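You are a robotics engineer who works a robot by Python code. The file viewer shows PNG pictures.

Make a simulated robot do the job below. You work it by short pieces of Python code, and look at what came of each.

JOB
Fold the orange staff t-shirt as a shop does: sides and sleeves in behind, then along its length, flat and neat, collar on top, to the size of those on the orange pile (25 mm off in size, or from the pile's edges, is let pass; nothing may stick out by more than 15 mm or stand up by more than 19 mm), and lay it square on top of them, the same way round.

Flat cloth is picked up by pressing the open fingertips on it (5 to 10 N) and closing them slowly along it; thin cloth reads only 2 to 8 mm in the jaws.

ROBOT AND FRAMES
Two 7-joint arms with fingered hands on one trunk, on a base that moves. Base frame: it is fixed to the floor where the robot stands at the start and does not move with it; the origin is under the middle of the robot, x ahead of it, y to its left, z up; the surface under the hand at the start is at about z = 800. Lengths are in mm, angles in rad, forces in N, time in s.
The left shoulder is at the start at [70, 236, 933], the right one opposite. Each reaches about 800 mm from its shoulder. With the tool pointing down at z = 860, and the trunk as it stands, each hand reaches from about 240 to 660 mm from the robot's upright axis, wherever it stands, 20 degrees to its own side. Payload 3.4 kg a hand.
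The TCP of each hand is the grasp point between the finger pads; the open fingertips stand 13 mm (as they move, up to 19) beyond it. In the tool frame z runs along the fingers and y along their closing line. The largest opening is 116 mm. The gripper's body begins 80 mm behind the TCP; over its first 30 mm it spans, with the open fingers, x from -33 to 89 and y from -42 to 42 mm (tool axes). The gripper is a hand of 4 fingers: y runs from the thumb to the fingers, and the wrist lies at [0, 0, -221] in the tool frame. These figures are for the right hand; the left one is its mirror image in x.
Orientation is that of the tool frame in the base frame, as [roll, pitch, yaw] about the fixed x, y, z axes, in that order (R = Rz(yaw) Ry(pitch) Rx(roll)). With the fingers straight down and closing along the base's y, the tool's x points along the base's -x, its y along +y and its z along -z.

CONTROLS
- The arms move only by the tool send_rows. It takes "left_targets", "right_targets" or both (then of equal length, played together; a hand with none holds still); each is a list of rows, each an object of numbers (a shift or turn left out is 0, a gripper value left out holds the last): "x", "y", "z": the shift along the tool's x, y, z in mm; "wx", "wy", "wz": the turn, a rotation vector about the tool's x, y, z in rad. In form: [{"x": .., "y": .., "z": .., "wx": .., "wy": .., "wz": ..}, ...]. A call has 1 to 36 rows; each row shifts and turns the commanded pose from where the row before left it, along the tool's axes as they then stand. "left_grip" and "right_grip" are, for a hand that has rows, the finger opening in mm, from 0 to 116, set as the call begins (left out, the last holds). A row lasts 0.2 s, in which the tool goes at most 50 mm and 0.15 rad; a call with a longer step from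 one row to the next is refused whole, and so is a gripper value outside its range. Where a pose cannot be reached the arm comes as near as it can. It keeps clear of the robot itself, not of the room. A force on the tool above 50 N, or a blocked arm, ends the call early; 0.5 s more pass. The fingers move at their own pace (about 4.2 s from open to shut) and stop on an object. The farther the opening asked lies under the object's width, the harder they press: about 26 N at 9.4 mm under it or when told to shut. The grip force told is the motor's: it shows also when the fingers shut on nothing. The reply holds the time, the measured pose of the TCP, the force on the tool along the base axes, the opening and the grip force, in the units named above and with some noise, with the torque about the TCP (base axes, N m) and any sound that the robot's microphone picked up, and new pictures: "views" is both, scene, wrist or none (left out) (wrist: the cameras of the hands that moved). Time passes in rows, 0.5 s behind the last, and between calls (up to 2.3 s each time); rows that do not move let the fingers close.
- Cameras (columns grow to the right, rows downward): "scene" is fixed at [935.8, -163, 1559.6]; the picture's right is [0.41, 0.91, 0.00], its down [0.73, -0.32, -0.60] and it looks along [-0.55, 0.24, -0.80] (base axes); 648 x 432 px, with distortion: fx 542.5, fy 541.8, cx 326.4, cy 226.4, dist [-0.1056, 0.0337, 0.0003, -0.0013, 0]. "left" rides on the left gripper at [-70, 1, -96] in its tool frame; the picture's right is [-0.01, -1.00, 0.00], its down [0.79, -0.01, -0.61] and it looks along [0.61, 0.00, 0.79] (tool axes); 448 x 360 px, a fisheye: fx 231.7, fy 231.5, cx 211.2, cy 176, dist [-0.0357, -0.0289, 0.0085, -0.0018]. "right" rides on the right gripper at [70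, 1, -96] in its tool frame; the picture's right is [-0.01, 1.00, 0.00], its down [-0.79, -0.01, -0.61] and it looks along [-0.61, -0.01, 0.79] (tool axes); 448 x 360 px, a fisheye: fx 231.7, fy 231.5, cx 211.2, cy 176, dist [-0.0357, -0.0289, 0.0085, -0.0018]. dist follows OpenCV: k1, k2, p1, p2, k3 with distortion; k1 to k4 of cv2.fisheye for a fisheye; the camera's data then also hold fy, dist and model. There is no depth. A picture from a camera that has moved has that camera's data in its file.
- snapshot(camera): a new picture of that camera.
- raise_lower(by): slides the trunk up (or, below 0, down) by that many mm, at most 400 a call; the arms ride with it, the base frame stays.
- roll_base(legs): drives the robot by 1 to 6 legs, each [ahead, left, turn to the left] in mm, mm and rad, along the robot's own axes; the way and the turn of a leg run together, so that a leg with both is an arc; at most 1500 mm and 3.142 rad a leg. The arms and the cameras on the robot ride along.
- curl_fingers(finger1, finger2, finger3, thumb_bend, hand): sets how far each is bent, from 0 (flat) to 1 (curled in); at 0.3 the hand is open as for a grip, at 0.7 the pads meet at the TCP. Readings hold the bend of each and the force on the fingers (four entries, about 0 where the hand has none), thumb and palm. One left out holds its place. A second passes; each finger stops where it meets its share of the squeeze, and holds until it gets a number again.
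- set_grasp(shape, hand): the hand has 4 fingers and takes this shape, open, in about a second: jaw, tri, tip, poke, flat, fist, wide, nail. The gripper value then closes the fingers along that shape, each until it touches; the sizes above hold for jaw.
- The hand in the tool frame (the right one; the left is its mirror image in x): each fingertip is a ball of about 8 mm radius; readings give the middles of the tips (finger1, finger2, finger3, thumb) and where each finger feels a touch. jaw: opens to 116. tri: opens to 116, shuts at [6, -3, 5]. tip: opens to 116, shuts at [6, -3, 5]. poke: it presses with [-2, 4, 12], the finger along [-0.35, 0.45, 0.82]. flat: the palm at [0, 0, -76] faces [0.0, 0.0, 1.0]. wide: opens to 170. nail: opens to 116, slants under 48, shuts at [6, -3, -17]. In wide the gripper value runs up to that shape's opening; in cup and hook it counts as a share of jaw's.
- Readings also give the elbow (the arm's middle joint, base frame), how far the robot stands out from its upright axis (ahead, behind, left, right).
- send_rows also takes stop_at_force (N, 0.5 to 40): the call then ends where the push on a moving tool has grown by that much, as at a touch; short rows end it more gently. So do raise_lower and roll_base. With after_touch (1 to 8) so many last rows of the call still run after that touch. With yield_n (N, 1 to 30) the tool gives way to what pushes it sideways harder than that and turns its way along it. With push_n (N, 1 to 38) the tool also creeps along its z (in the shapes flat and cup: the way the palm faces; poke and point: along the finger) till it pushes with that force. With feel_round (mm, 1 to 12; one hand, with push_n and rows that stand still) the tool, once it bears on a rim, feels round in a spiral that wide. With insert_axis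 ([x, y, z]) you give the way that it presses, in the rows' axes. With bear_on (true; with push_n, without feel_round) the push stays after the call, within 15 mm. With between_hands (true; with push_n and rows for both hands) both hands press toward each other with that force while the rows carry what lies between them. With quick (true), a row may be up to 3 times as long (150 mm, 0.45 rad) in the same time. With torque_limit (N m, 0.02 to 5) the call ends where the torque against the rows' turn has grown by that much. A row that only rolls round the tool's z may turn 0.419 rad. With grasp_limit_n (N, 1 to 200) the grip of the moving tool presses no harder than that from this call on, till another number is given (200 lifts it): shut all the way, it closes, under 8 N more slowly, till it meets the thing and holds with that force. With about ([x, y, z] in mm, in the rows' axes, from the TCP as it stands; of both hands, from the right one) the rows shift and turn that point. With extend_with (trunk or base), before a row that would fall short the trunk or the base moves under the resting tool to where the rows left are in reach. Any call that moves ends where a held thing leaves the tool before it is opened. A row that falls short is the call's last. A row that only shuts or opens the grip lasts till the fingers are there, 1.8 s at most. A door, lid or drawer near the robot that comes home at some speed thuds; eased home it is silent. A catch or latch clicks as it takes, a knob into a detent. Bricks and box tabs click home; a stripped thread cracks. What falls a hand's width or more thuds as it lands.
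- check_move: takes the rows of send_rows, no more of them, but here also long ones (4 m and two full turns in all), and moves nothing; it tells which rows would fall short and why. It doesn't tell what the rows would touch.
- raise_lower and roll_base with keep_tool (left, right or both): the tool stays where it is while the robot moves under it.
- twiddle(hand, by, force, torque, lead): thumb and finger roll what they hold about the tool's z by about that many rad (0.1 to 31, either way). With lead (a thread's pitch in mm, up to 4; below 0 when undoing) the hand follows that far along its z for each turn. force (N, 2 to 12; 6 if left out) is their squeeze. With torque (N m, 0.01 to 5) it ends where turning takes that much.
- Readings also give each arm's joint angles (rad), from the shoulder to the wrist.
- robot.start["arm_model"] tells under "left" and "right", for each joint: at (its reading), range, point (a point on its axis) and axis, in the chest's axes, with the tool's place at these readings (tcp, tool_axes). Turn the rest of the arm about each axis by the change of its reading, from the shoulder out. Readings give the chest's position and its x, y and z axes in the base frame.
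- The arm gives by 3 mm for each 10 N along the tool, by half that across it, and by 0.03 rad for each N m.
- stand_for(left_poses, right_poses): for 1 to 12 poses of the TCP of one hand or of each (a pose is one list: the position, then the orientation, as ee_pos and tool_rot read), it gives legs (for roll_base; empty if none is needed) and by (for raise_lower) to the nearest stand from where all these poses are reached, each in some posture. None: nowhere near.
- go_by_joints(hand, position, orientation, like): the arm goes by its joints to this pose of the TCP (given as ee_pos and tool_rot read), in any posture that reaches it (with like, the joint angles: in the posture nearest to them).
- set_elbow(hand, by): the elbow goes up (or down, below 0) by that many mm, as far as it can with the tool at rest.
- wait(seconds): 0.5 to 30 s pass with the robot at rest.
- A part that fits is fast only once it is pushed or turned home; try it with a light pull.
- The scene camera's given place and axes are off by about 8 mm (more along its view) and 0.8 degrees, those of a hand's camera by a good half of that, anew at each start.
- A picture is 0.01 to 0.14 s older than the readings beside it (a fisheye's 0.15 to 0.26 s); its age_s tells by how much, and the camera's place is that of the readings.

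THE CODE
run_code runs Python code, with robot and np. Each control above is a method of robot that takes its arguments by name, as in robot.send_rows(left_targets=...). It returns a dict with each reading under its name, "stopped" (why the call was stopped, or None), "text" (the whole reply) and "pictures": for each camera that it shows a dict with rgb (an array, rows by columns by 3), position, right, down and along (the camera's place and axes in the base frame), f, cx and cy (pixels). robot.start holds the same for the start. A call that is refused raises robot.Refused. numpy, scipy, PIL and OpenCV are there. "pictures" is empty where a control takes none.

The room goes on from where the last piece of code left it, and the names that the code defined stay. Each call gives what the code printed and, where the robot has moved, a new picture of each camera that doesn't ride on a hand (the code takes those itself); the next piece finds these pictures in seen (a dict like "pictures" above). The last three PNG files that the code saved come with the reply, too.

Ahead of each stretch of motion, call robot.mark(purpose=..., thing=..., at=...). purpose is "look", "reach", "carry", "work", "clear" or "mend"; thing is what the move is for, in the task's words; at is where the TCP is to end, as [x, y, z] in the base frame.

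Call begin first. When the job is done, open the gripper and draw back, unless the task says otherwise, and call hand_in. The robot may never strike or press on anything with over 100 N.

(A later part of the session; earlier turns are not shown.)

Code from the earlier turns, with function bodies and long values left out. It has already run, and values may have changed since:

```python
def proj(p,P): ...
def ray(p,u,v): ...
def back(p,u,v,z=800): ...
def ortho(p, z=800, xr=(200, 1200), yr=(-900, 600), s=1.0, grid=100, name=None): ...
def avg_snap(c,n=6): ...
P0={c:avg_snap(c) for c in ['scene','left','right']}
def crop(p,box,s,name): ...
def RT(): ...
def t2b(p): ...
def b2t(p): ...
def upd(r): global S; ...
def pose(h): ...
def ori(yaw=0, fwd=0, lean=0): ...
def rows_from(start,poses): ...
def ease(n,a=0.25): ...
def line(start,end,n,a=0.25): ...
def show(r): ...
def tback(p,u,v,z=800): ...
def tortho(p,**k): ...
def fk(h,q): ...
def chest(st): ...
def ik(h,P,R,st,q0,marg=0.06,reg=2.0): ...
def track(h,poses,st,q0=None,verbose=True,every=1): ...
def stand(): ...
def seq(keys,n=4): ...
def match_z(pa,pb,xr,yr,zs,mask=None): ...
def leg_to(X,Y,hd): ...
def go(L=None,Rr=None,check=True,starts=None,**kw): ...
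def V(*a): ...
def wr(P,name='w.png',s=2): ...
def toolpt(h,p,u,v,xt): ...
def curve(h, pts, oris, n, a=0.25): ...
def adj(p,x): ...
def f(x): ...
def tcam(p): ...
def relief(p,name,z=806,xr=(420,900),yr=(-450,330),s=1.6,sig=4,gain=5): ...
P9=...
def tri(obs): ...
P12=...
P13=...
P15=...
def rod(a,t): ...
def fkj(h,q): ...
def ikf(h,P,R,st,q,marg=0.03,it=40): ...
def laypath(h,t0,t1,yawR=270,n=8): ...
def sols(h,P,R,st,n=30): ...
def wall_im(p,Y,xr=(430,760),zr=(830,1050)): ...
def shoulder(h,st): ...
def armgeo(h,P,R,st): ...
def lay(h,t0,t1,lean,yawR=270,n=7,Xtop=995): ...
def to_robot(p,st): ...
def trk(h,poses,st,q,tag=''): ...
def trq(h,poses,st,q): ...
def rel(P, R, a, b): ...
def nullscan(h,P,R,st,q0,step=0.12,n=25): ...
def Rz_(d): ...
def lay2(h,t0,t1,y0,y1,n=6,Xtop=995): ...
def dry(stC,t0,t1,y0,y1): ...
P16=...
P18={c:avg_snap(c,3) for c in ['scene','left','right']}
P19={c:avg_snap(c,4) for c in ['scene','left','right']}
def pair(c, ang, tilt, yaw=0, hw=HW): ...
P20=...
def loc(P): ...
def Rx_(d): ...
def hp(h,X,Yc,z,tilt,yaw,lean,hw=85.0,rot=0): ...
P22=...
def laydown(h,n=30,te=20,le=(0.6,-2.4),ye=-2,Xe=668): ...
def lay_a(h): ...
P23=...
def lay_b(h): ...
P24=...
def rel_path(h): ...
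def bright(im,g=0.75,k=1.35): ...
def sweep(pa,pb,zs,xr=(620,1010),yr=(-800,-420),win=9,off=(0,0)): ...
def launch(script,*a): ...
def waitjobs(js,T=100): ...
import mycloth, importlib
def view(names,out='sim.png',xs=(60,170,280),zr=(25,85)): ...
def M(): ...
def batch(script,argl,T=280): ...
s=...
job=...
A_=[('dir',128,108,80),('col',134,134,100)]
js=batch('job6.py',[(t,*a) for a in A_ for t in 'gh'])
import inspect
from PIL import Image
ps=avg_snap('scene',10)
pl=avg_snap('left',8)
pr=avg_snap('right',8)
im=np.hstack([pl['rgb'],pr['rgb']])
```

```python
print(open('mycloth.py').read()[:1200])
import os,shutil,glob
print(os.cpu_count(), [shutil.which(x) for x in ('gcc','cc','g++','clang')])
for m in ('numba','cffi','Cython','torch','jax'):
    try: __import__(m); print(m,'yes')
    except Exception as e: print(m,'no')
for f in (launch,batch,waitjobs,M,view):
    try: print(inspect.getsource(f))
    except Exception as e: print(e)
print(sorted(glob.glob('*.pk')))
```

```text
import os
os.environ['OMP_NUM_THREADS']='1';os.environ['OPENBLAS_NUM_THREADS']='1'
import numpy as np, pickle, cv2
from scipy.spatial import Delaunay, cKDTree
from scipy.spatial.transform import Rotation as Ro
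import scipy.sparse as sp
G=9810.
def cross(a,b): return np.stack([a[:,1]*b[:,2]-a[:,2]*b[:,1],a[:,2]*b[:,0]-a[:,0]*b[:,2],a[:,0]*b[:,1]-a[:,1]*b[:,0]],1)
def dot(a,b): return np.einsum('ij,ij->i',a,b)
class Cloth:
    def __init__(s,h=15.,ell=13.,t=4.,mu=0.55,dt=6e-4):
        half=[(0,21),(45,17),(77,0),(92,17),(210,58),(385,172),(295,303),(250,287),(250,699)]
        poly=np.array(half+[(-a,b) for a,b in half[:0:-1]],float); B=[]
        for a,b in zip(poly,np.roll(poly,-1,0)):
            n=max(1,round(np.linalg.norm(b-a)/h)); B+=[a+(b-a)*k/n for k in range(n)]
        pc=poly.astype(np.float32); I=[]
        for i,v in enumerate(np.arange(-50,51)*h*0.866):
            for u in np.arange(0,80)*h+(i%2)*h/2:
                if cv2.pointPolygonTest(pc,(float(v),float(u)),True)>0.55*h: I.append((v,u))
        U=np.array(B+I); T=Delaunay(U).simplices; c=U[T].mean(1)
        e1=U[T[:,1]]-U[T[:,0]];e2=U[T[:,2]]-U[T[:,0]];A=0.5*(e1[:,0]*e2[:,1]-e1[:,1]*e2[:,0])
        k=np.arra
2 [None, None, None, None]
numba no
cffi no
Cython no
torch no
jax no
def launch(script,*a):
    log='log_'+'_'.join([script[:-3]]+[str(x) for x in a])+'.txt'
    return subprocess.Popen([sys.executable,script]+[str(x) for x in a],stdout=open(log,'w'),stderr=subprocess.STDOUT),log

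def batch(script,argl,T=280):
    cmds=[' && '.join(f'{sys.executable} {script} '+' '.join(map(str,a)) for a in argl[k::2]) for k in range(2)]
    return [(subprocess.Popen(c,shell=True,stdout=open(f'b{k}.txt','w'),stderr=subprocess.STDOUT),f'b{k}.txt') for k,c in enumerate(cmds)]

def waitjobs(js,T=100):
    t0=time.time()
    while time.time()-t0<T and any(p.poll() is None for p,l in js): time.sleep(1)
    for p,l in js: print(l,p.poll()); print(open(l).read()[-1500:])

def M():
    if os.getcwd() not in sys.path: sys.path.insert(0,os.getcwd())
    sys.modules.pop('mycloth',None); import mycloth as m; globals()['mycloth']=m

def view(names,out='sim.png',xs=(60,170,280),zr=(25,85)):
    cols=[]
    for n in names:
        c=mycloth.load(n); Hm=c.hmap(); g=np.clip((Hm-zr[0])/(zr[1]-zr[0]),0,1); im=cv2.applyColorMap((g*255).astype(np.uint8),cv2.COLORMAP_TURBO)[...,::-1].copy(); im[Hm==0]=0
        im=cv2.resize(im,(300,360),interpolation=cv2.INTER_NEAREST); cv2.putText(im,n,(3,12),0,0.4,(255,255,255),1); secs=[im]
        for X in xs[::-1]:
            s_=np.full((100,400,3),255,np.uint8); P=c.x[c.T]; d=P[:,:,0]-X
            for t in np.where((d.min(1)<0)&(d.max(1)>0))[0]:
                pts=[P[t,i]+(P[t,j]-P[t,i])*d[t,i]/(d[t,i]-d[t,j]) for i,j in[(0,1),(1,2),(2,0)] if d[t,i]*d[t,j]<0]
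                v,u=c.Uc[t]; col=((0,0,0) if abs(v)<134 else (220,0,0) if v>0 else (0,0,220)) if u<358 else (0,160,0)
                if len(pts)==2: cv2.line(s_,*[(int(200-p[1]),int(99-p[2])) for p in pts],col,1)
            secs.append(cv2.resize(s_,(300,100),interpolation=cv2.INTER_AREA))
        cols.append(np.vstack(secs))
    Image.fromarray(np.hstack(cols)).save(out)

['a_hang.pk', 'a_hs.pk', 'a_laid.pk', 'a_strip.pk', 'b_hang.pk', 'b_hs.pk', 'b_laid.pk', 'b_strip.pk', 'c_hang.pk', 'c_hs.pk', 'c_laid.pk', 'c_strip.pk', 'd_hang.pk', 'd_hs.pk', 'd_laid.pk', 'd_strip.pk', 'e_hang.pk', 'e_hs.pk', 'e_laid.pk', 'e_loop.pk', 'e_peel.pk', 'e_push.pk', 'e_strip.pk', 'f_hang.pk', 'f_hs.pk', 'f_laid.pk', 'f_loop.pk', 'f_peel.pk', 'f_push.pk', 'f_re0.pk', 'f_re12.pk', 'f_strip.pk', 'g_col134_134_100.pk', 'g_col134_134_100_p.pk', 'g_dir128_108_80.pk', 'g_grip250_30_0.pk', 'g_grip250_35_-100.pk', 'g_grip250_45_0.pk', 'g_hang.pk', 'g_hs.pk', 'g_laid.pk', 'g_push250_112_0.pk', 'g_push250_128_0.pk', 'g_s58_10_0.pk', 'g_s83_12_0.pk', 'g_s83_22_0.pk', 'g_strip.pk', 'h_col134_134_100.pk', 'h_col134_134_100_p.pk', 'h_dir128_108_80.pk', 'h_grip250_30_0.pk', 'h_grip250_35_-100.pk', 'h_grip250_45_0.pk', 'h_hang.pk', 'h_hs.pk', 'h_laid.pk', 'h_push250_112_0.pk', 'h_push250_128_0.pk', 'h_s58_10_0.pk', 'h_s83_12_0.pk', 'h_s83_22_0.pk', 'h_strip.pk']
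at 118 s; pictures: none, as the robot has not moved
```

```python
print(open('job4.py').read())
open('job7.py','w').write('''
import sys,time
from mycloth import *
tag,kind=sys.argv[1:3];a1,a2,a3=map(float,sys.argv[3:6]);t0=time.time()
n='%s_%s%g_%g_%g'%(tag,kind,a1,a2,a3)
if kind=='down':
    c=load(tag+'_laid');v,u=c.U.T;fl=abs(v)>138
    lay=[~fl&(u<358),fl&(u<358),fl&(u>358),~fl&(u>358)]
    hs=[Hand(c,(38,y,40),26,lay,14) for y in(a1,-a1)]
    path(c,hs,[(0,(38,40,0,0,0,0)),(0.6,(38,42,1,0,0,0)),(2.6,(300,330,1,0,0,0)),(0.6,(320,400,1,0,a2,-a2))]);c.box=None
    path(c,hs,[(0,(320,400,1,0,a2,-a2)),(0.5,(320,345,1,0,a2,-a2)),(0.4,(335,300,1,0,a2,-a2)),(2.3,(560,60,1,-15,0,0)),(0.8,(620,20,1,-15,0,0))])
    c.run(1.0);c.x[:,0]=c.x[:,0].max()-c.x[:,0];c.x[:,1]*=-1
else:
    # clean edge grips on a face-down packet, collar at +x
    c=load(sys.argv[6]);v,u=c.U.T;xe=c.x[(u<358)&(abs(abs(v)-100)<6)&(abs(v)<130),0].max()
    gs=[]
    for y in(a1,-a1):
        P=np.array([xe-a2,y,12.]);idx=np.where((abs(c.x[:,0]-P[0]-2)<9)&(abs(c.x[:,1]-y)<26))[0];o=c.x[idx]-P
        h=Hand.__new__(Hand);h.P=P;h.idx=idx;h.o=o;h.sg=np.zeros(len(idx));h.trav=0;gs.append(h)
    X=xe-a2
    # tilt>0 turns -x to -z (packet hangs)
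    path(c,gs,[(0,(X,12,0,0,0,0)),(1.0,(X-30,130,0,45,0,0)),(1.6,(60,300,0,85,0,0)),(0.6,(20,350,0,90,0,0))])
    c.box=(np.array([-330+6,-130,-50]),np.array([10-6,130,24]));E=10-X
    path(c,gs,[(0,(20,350,0,90,0,0)),(0.4,(-5,X-5,0,90,0,0)),(2.4,(E+60,95,0,90+a3*0.8,0,0)),(0.8,(E+12,58,0,90+a3,0,0))])
    c.run(1.2);c.x[:,0]=10-c.x[:,0];c.box=None
c.report(n);save(c,n);print(time.time()-t0)
''')
js=batch('job7.py',[('g','down',83,0,0),('h','down',83,0,0),('g','edge',95,45,30,'g_col134_134_100_p'),('h','edge',95,45,30,'h_col134_134_100_p')])
waitjobs(js,250)
```

```text
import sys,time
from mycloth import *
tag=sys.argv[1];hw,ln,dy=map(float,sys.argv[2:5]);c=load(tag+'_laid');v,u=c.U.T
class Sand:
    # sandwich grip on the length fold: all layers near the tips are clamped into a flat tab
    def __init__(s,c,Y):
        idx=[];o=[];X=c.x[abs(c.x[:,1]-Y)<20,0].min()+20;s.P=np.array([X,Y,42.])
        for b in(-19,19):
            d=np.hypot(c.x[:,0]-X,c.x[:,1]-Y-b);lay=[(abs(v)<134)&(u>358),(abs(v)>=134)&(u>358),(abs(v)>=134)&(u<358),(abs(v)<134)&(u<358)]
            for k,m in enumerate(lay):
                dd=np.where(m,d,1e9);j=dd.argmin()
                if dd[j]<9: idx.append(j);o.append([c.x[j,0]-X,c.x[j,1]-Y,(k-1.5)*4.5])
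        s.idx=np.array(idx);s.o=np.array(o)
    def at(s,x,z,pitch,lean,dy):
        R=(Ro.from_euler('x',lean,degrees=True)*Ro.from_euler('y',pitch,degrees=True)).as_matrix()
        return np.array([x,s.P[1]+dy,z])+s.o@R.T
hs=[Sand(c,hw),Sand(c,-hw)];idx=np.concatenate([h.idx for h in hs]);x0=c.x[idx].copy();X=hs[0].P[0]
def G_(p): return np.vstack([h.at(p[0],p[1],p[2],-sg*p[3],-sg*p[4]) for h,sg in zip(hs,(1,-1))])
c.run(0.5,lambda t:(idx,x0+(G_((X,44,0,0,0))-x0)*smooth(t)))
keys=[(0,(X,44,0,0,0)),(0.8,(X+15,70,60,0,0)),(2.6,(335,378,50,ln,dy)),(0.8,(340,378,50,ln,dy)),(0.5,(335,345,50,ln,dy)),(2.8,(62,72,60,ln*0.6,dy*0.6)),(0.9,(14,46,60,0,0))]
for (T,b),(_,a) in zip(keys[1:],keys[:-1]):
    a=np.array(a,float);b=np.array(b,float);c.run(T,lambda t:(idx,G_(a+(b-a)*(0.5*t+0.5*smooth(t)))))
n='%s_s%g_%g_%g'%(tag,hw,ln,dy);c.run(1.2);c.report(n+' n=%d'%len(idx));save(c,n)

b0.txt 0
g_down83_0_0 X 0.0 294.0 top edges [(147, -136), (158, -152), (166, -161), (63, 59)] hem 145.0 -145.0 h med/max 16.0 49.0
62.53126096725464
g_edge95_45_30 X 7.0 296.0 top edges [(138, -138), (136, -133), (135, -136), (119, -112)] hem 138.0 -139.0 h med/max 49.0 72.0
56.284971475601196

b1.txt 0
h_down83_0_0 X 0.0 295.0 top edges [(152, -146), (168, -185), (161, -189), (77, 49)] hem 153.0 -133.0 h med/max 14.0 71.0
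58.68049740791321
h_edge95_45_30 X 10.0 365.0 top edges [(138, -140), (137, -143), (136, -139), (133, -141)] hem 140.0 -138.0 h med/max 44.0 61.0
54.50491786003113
at 118 s; pictures: none, as the robot has not moved
```

```python
M(); view(['g_laid','g_down83_0_0','g_col134_134_100_p','g_edge95_45_30','h_edge95_45_30'])
```

```text
at 118 s; pictures: sim.png
```

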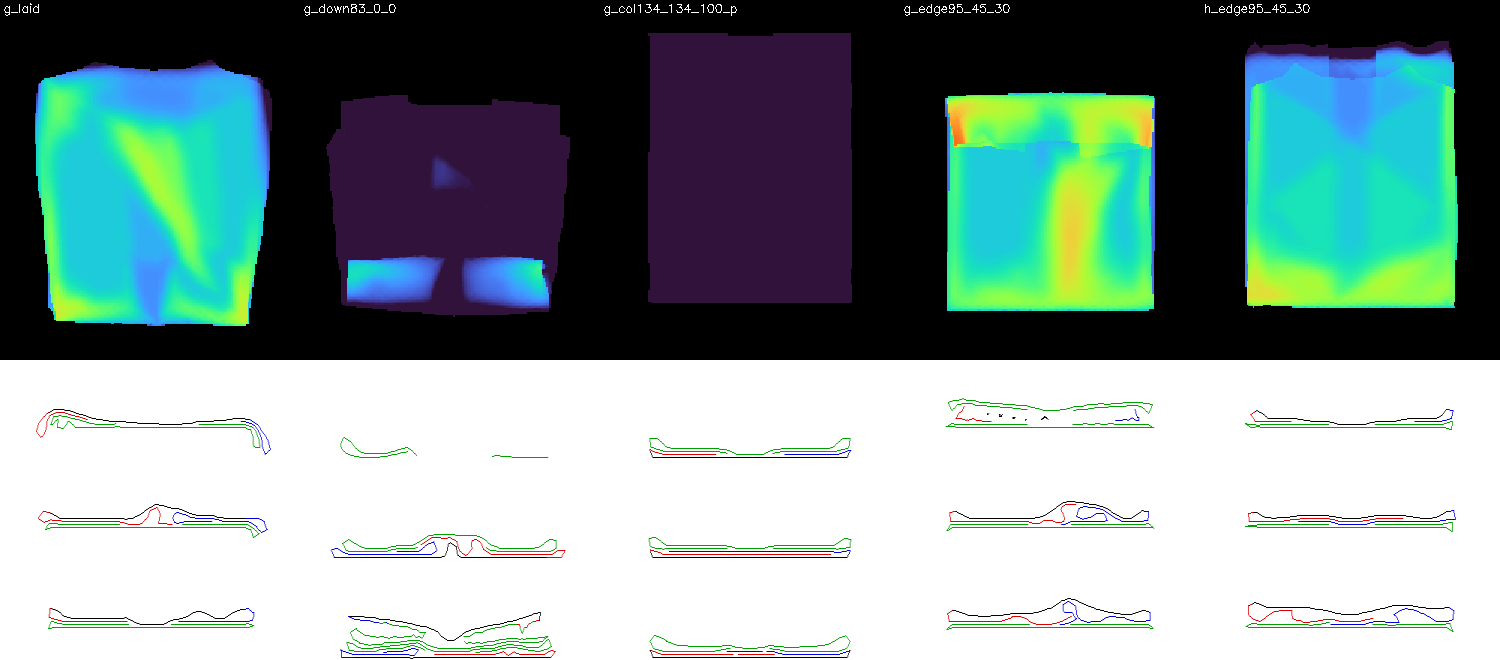

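```python
open('job8.py','w').write('''
import sys,time
from mycloth import *
tag,kind=sys.argv[1:3];a1,a2,a3=map(float,sys.argv[3:6]);t0=time.time()
n='%s_%s%g_%g_%g'%(tag,kind,a1,a2,a3)
c=load(tag+'_laid');v,u=c.U.T;fl=abs(v)>138
def grip(P,m,rx=9,ry=26):
    P=np.array(P,float);idx=np.where(m&(abs(c.x[:,0]-P[0])<rx)&(abs(c.x[:,1]-P[1])<ry))[0]
    h=Hand.__new__(Hand);h.P=P;h.idx=idx;h.o=c.x[idx]-P;h.sg=np.zeros(len(idx));h.trav=0;return h
X=305
if kind=='tilt':
    gs=[grip((X,y,36),~fl|(u>358)) for y in(a2,-a2)];an=np.radians(a1)
    K=[(0,(X,36,0,0,0,0))]
    for f in(.33,.66,1): K.append((0.6,(15+(X-15)*np.cos(an*f),36+(X-15)*np.sin(an*f),0,a1*f,0,0)))
    K+=[(0.5,K[-1][1])]+[(0.6,k[1]) for k in K[2::-1]]
    path(c,gs,K)
elif kind=='pull':
    gs=[grip((X,y,36),~fl&(u<358)) for y in(a2,-a2)]
    path(c,gs,[(0,(X,36,0,0,0,0)),(0.5,(X,36+a3,0,0,0,0)),(1.2,(X+a1,36+a3,0,0,0,0)),(0.5,(X+a1,38,0,0,0,0))])
c.run(1.0);c.report(n);save(c,n)
''')
mycloth.load('g_laid').report('g');mycloth.load('h_laid').report('h')
js=batch('job8.py',[(t,k,*a) for k,a in [('tilt',(45,65,0)),('tilt',(65,65,0)),('pull',(40,65,5)),('pull',(40,65,50))] for t in 'gh'])
waitjobs(js,250)
```

```text
g X -14.0 340.0 top edges [(132, -134), (146, -154), (153, -160), (154, -162)] hem 140.0 -149.0 h med/max 42.0 59.0
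h X -11.0 340.0 top edges [(129, -133), (147, -152), (154, -159), (156, -163)] hem 142.0 -151.0 h med/max 43.0 69.0
b0.txt 0
g_tilt45_65_0 X 37.0 358.0 top edges [(135, -138), (150, -154), (153, -161), (149, -156)] hem 141.0 -146.0 h med/max 44.0 71.0
g_tilt65_65_0 X 23.0 365.0 top edges [(142, -142), (154, -160), (151, -149), (138, -137)] hem 141.0 -148.0 h med/max 48.0 66.0
g_pull40_65_5 X 4.0 360.0 top edges [(132, -136), (144, -153), (152, -160), (158, -161)] hem 140.0 -148.0 h med/max 42.0 61.0
g_pull40_65_50 X 8.0 369.0 top edges [(131, -134), (145, -151), (151, -159), (154, -160)] hem 141.0 -149.0 h med/max 42.0 65.0

b1.txt 0
h_tilt45_65_0 X 38.0 357.0 top edges [(129, -137), (156, -152), (158, -159), (149, -154)] hem 136.0 -147.0 h med/max 45.0 71.0
h_tilt65_65_0 X 37.0 363.0 top edges [(133, -140), (162, -152), (149, -151), (116, -141)] hem 138.0 -148.0 h med/max 50.0 73.0
h_pull40_65_5 X 7.0 365.0 top edges [(127, -131), (151, -151), (155, -157), (153, -163)] hem 142.0 -150.0 h med/max 42.0 76.0
h_pull40_65_50 X 10.0 370.0 top edges [(129, -126), (150, -150), (156, -157), (156, -163)] hem 141.0 -151.0 h med/max 43.0 76.0
at 118 s; pictures: none, as the robot has not moved
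```

```python
def meas(n):
    c=mycloth.load(n); y=c.x[:,1]; x=c.x[:,0]; Hm=c.hmap(); occ=Hm>0
    rows=np.where(occ.sum(1)>60)[0]; Lf=np.array([200-2*np.where(occ[r])[0].min() for r in rows]); Rt=np.array([198-2*np.where(occ[r])[0].max() for r in rows])
    h=Hm[occ]
    print(n,'W max %d'%(np.ptp(y)),'mean %d'%np.mean(Lf-Rt),'L %d'%np.ptp(x),'out L/R %d/%d'%(Lf.max()-np.median(Lf),np.median(Rt)-Rt.min()),'h med %d p95 +%d max +%d'%(np.median(h),np.percentile(h,95)-np.median(h),h.max()-np.median(h)))
for n in ['g_laid','h_laid','g_dir128_108_80','h_dir128_108_80','g_edge95_45_30','h_edge95_45_30','g_grip250_45_0','h_grip250_45_0','g_grip250_35_-100','h_grip250_35_-100']: meas(n)
js=batch('job6.py',[(t,'dir',*a) for a in [(127,121,80),(130,128,58),(128,122,65)] for t in 'gh'])
waitjobs(js,280)
```

```text
g_laid W max 313 mean 292 L 353 out L/R 10/10 h med 42 p95 +10 max +16
h_laid W max 318 mean 291 L 350 out L/R 12/12 h med 42 p95 +16 max +26
g_dir128_108_80 W max 303 mean 280 L 353 out L/R 16/12 h med 42 p95 +12 max +22
h_dir128_108_80 W max 301 mean 278 L 356 out L/R 12/12 h med 42 p95 +17 max +25
g_edge95_45_30 W max 276 mean 276 L 289 out L/R 2/0 h med 48 p95 +11 max +22
h_edge95_45_30 W max 282 mean 279 L 355 out L/R 0/4 h med 43 p95 +11 max +17
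g_grip250_45_0 W max 316 mean 293 L 353 out L/R 16/6 h med 42 p95 +11 max +15
h_grip250_45_0 W max 311 mean 291 L 351 out L/R 11/4 h med 43 p95 +13 max +23
g_grip250_35_-100 W max 313 mean 290 L 353 out L/R 16/6 h med 42 p95 +11 max +16
h_grip250_35_-100 W max 312 mean 289 L 349 out L/R 12/8 h med 44 p95 +12 max +23
b0.txt 0
g_dir127_121_80 X -11.0 339.0 top edges [(125, -125), (131, -128), (144, -135), (151, -148)] hem 146.0 -152.0 h med/max 44.0 66.0
g_dir130_128_58 X -12.0 344.0 top edges [(129, -125), (136, -133), (133, -130), (128, -125)] hem 138.0 -136.0 h med/max 46.0 75.0
g_dir128_122_65 X -11.0 340.0 top edges [(128, -129), (141, -110), (145, -121), (147, -128)] hem 135.0 -139.0 h med/max 45.0 67.0

b1.txt 0
h_dir127_121_80 X -15.0 341.0 top edges [(127, -128), (140, -119), (147, -119), (154, -122)] hem 147.0 -154.0 h med/max 43.0 77.0
h_dir130_128_58 X -12.0 346.0 top edges [(125, -127), (130, -127), (132, -126), (125, -123)] hem 138.0 -135.0 h med/max 48.0 74.0
h_dir128_122_65 X -14.0 338.0 top edges [(127, -128), (139, -120), (147, -122), (150, -131)] hem 142.0 -143.0 h med/max 47.0 71.0
at 118 s; pictures: none, as the robot has not moved
```

```python
import linecache
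fn=go.__code__.co_filename; print(fn, avg_snap.__code__.co_filename)
pre=fn.rstrip('0123456789>')
mine=[k for k in linecache.cache if k.startswith(pre)]
print(len(mine))
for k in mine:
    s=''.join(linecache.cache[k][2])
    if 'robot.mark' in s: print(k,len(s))
```

```text
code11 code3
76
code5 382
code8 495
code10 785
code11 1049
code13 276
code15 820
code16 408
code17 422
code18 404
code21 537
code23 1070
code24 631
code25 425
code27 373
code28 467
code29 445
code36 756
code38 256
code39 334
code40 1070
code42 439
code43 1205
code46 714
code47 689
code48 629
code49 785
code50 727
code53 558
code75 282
at 118 s; pictures: none, as the robot has not moved
```

```python
A=np.hstack([P0['scene']['rgb'],P15['scene']['rgb']]); B=np.hstack([P12['scene']['rgb'],P13['scene']['rgb']]); C=np.hstack([P18['scene']['rgb'],P19['scene']['rgb']])
Image.fromarray(np.vstack([A,B,C])).resize((1555,1555),Image.BICUBIC).save('a.png')
rows=[np.hstack([P[c]['rgb'] for c in('left','right')]) for P in (P16,P19,P20,P22,P23,P24)]
Image.fromarray(np.hstack([np.vstack(rows[:3]),np.vstack(rows[3:])])).save('b.png')
tortho(P0['scene'],z=803,xr=(250,1150),yr=(-600,450),s=1.2,grid=50,name='c.png');
```

```text
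at 118 s; pictures: a.png, b.png, c.png
```

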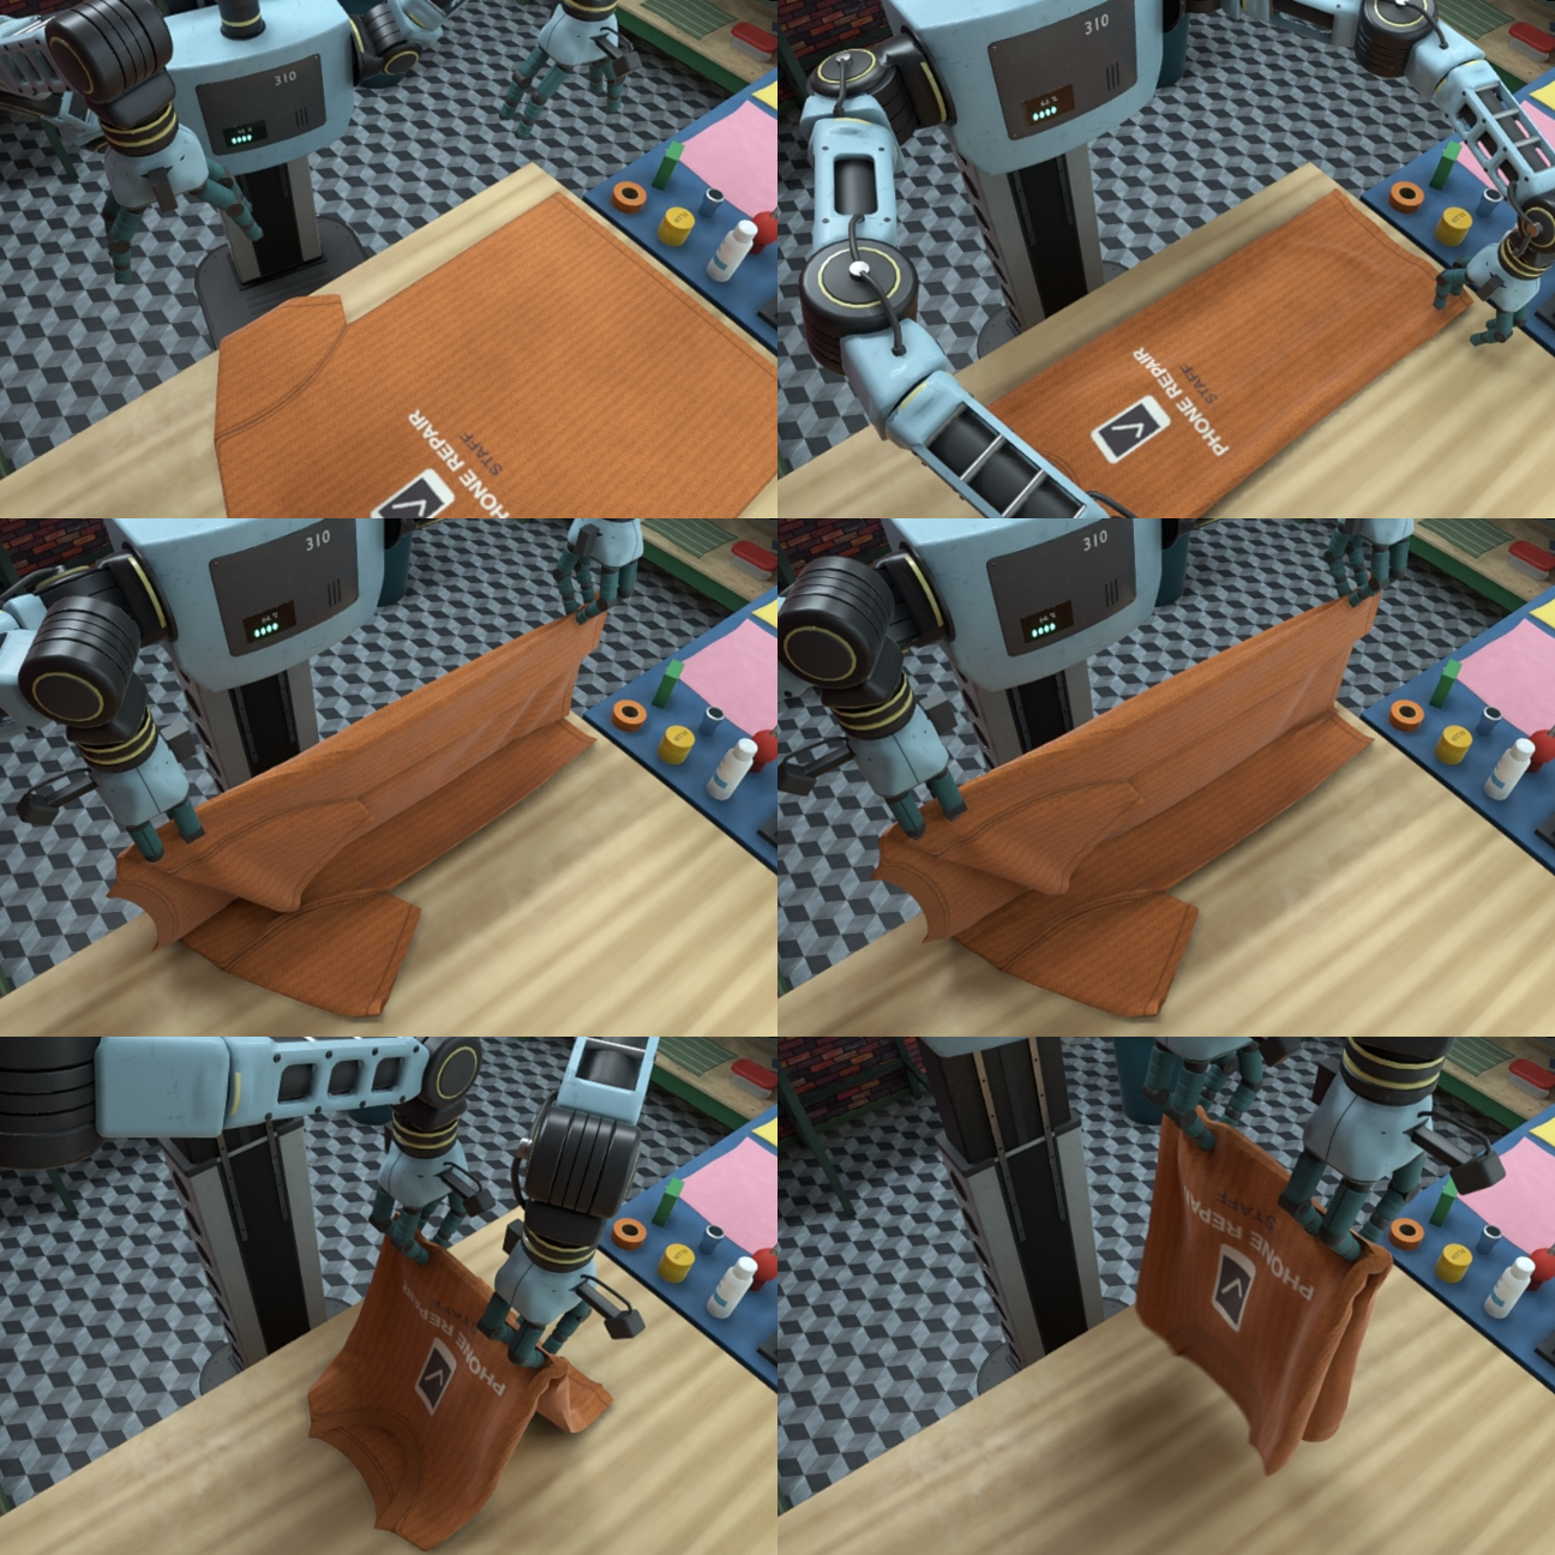

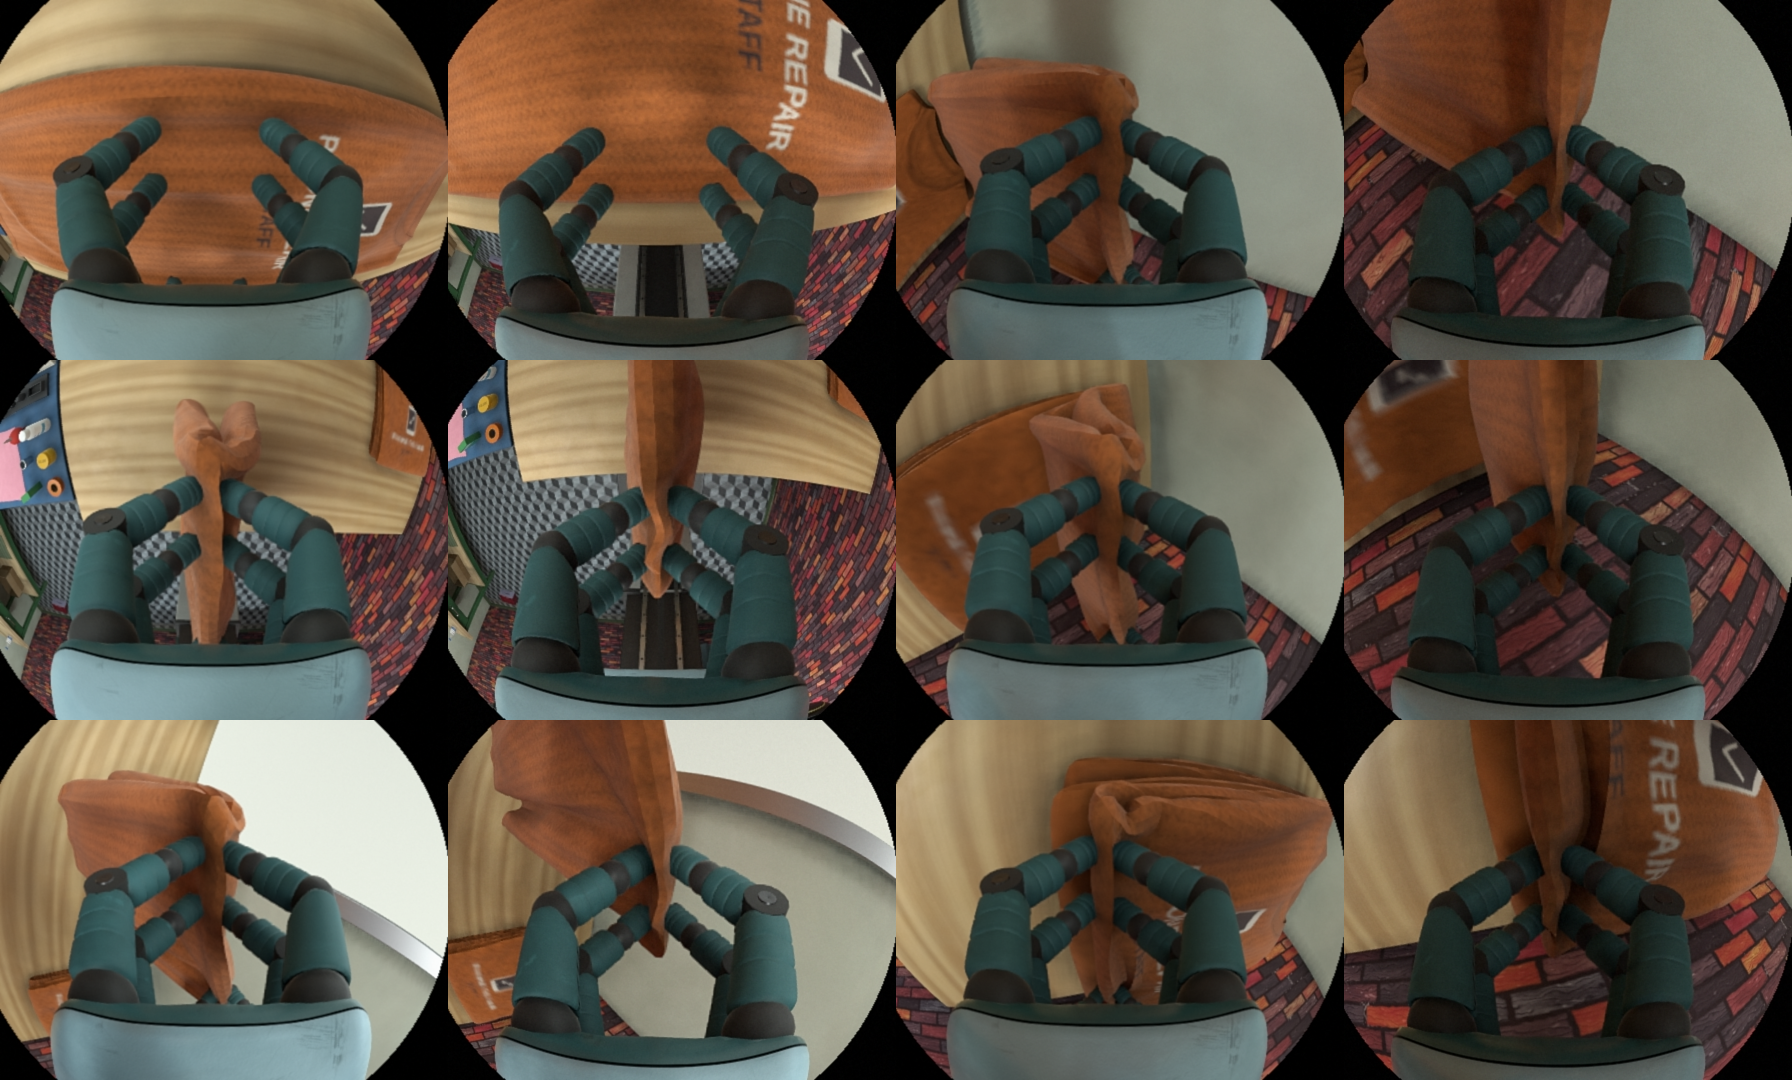

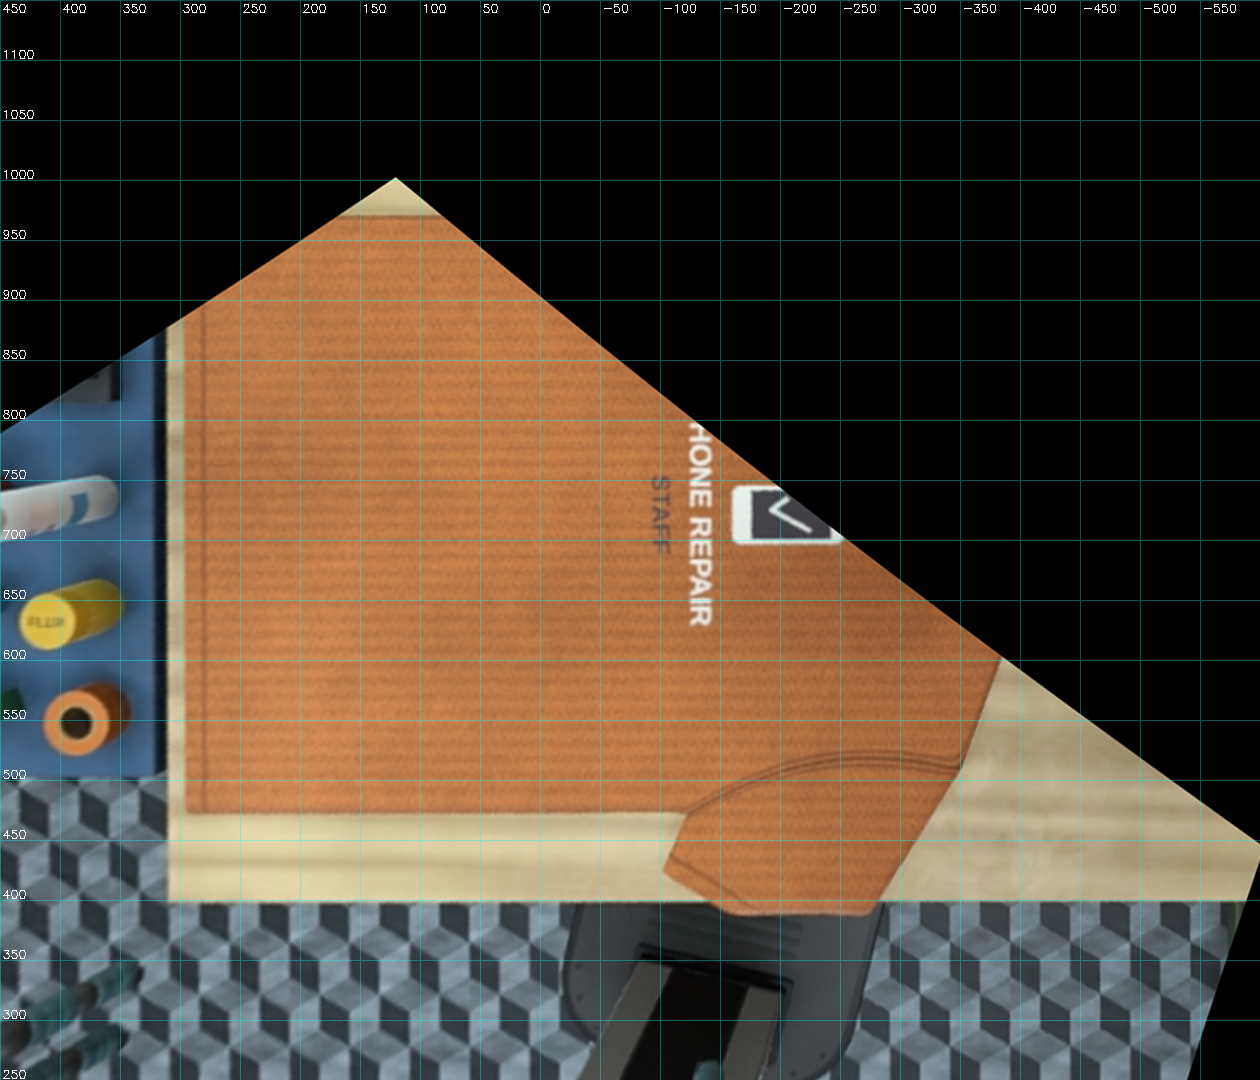

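```python
open('job9.py','w').write('''
import sys,time
from mycloth import *
tag=sys.argv[1];gy,dep,ln=map(float,sys.argv[2:5]);t0=time.time()
pn=tag+'_pk'
if not os.path.exists(pn+'.pk'):
    ell,st,kc,t,mu={'g':(11.5,2,.15,3,.55),'h':(11,2.5,.6,3,.55),'k':(12,1,.3,3,.7)}[tag]
    c=Cloth(ell=ell,h=10,t=t,dt=5e-4,mu=mu);c.stiff(st);c.kc=kc;v,u=c.U.T
    taper(c,134,134,down=True);c.run(0.8)
    gs=[]
    for y in(108,-108):
        P=np.array([-328,y,6.]);idx=np.where((abs(c.x[:,0]-P[0])<9)&(abs(c.x[:,1]-y)<24))[0]
        h=Hand.__new__(Hand);h.P=P;h.idx=idx;h.o=c.x[idx]-P;h.sg=np.zeros(len(idx));h.trav=0;gs.append(h)
    path(c,gs,[(0,(-328,6,0,0,0,0)),(1.3,(-170,190,0,-60,0,0)),(1.5,(120,200,0,-120,0,0)),(1.5,(300,36,0,-150,0,0))]);c.run(1.0);c.report('packet');save(c,pn)
c=load(pn);v,u=c.U.T;n='%s_e%g_%g_%g'%(tag,gy,dep,ln)
X=358-32-dep;gs=[]
for y in(gy,-gy):
    P=np.array([X,y,9.]);idx=np.where((abs(c.x[:,0]-P[0])<7)&(abs(c.x[:,1]-y)<24))[0]
    h=Hand.__new__(Hand);h.P=P;h.idx=idx;h.o=c.x[idx]-P;h.sg=np.zeros(len(idx));h.trav=0;gs.append(h)
path(c,gs,[(0,(X,9,0,0,0,0)),(1.0,(X-30,130,0,55,0,0)),(1.4,(60,300,0,88,ln,-ln)),(0.6,(20,360,0,90,ln,-ln)),(1.0,(20,360,0,90,ln,-ln))])
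c.box=(np.array([-330+6,-130,-50]),np.array([10-6,130,24]));E=10-X
path(c,gs,[(0,(20,360,0,90,ln,-ln)),(0.4,(-5,X+5,0,90,ln,-ln)),(2.2,(E+70,115,0,120,ln/2,-ln/2)),(0.8,(E+14,52,0,150,0,0))])
c.run(1.0);c.x[:,0]=10-c.x[:,0];c.box=None
c.report(n);save(c,n)
''')
for t in 'ghk': pass
js=batch('job9.py',[('g',112,22,0),('h',112,22,0),('k',112,22,0),('h',80,35,0),('g',80,35,0),('g',112,22,-8),('k',80,35,0),('h',112,22,-8)])
waitjobs(js,285)
```

```text
b0.txt 0
packet X -10.0 358.0 top edges [(135, -135), (135, -135), (134, -135), (134, -135)] hem 135.0 -135.0 h med/max 15.0 24.0
g_e112_22_0 X -22.0 338.0 top edges [(137, -140), (141, -143), (139, -142), (137, -140)] hem 140.0 -145.0 h med/max 44.0 64.0
packet X -9.0 358.0 top edges [(135, -135), (135, -135), (135, -135), (134, -135)] hem 135.0 -135.0 h med/max 15.0 27.0
k_e112_22_0 X -21.0 338.0 top edges [(137, -139), (142, -144), (136, -142), (135, -133)] hem 144.0 -144.0 h med/max 48.0 62.0
g_e80_35_0 X -20.0 338.0 top edges [(138, -139), (142, -143), (136, -137), (132, -135)] hem 138.0 -137.0 h med/max 45.0 59.0
k_e80_35_0 X -21.0 337.0 top edges [(139, -139), (139, -138), (136, -136), (133, -134)] hem 138.0 -138.0 h med/max 46.0 57.0

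b1.txt 0
packet X -7.0 358.0 top edges [(135, -136), (135, -135), (134, -135), (134, -135)] hem 135.0 -136.0 h med/max 15.0 33.0
h_e112_22_0 X -21.0 342.0 top edges [(138, -138), (145, -145), (141, -145), (136, -142)] hem 143.0 -138.0 h med/max 44.0 61.0
h_e80_35_0 X -20.0 337.0 top edges [(138, -140), (139, -143), (136, -141), (134, -137)] hem 139.0 -138.0 h med/max 45.0 60.0
g_e112_22_-8 X -21.0 338.0 top edges [(138, -139), (145, -145), (141, -143), (136, -139)] hem 139.0 -142.0 h med/max 45.0 65.0
h_e112_22_-8 X -21.0 338.0 top edges [(136, -139), (141, -145), (135, -144), (136, -138)] hem 138.0 -146.0 h med/max 47.0 68.0
at 118 s; pictures: none, as the robot has not moved
```

```python
ns=['g_e112_22_0','h_e112_22_0','k_e112_22_0','g_e80_35_0','h_e80_35_0','k_e80_35_0']
view(ns)
for n in ns: meas(n)
```

```text
g_e112_22_0 W max 284 mean 279 L 359 out L/R 2/2 h med 44 p95 +14 max +20
h_e112_22_0 W max 287 mean 280 L 362 out L/R 4/0 h med 43 p95 +9 max +17
k_e112_22_0 W max 288 mean 281 L 359 out L/R 2/2 h med 48 p95 +10 max +13
g_e80_35_0 W max 281 mean 276 L 357 out L/R 4/4 h med 44 p95 +7 max +14
h_e80_35_0 W max 280 mean 278 L 357 out L/R 0/2 h med 44 p95 +5 max +15
k_e80_35_0 W max 276 mean 275 L 357 out L/R 2/2 h med 46 p95 +6 max +10
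at 118 s; pictures: sim.png
```

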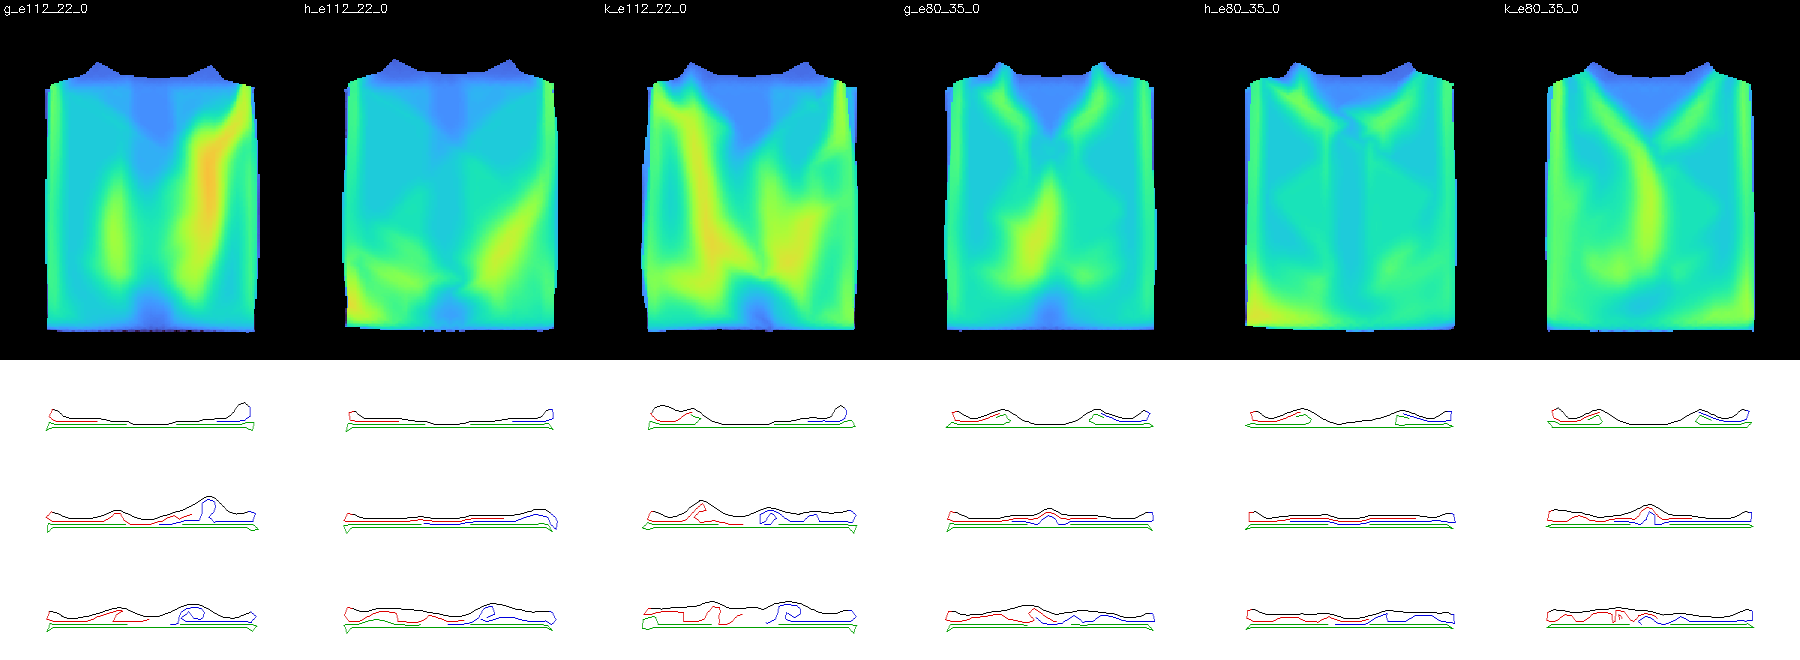

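```python
q=dict(P9); q['rgb']=np.clip(255*(P9['rgb']/255.)**0.6,0,255).astype(np.uint8)
Image.fromarray(q['rgb']).resize((1120,900),Image.BICUBIC).save('a.png')
q=dict(P0['scene']); q['rgb']=np.clip(255*(q['rgb']/255.)**0.6,0,255).astype(np.uint8)
crop(q,(100,60,420,330),4,'b.png')
q=dict(ps); q['rgb']=np.clip(255*(q['rgb']/255.)**0.6,0,255).astype(np.uint8)
crop(q,(0,40,320,330),4,'c.png')
```

```text
at 118 s; pictures: a.png, b.png, c.png
```

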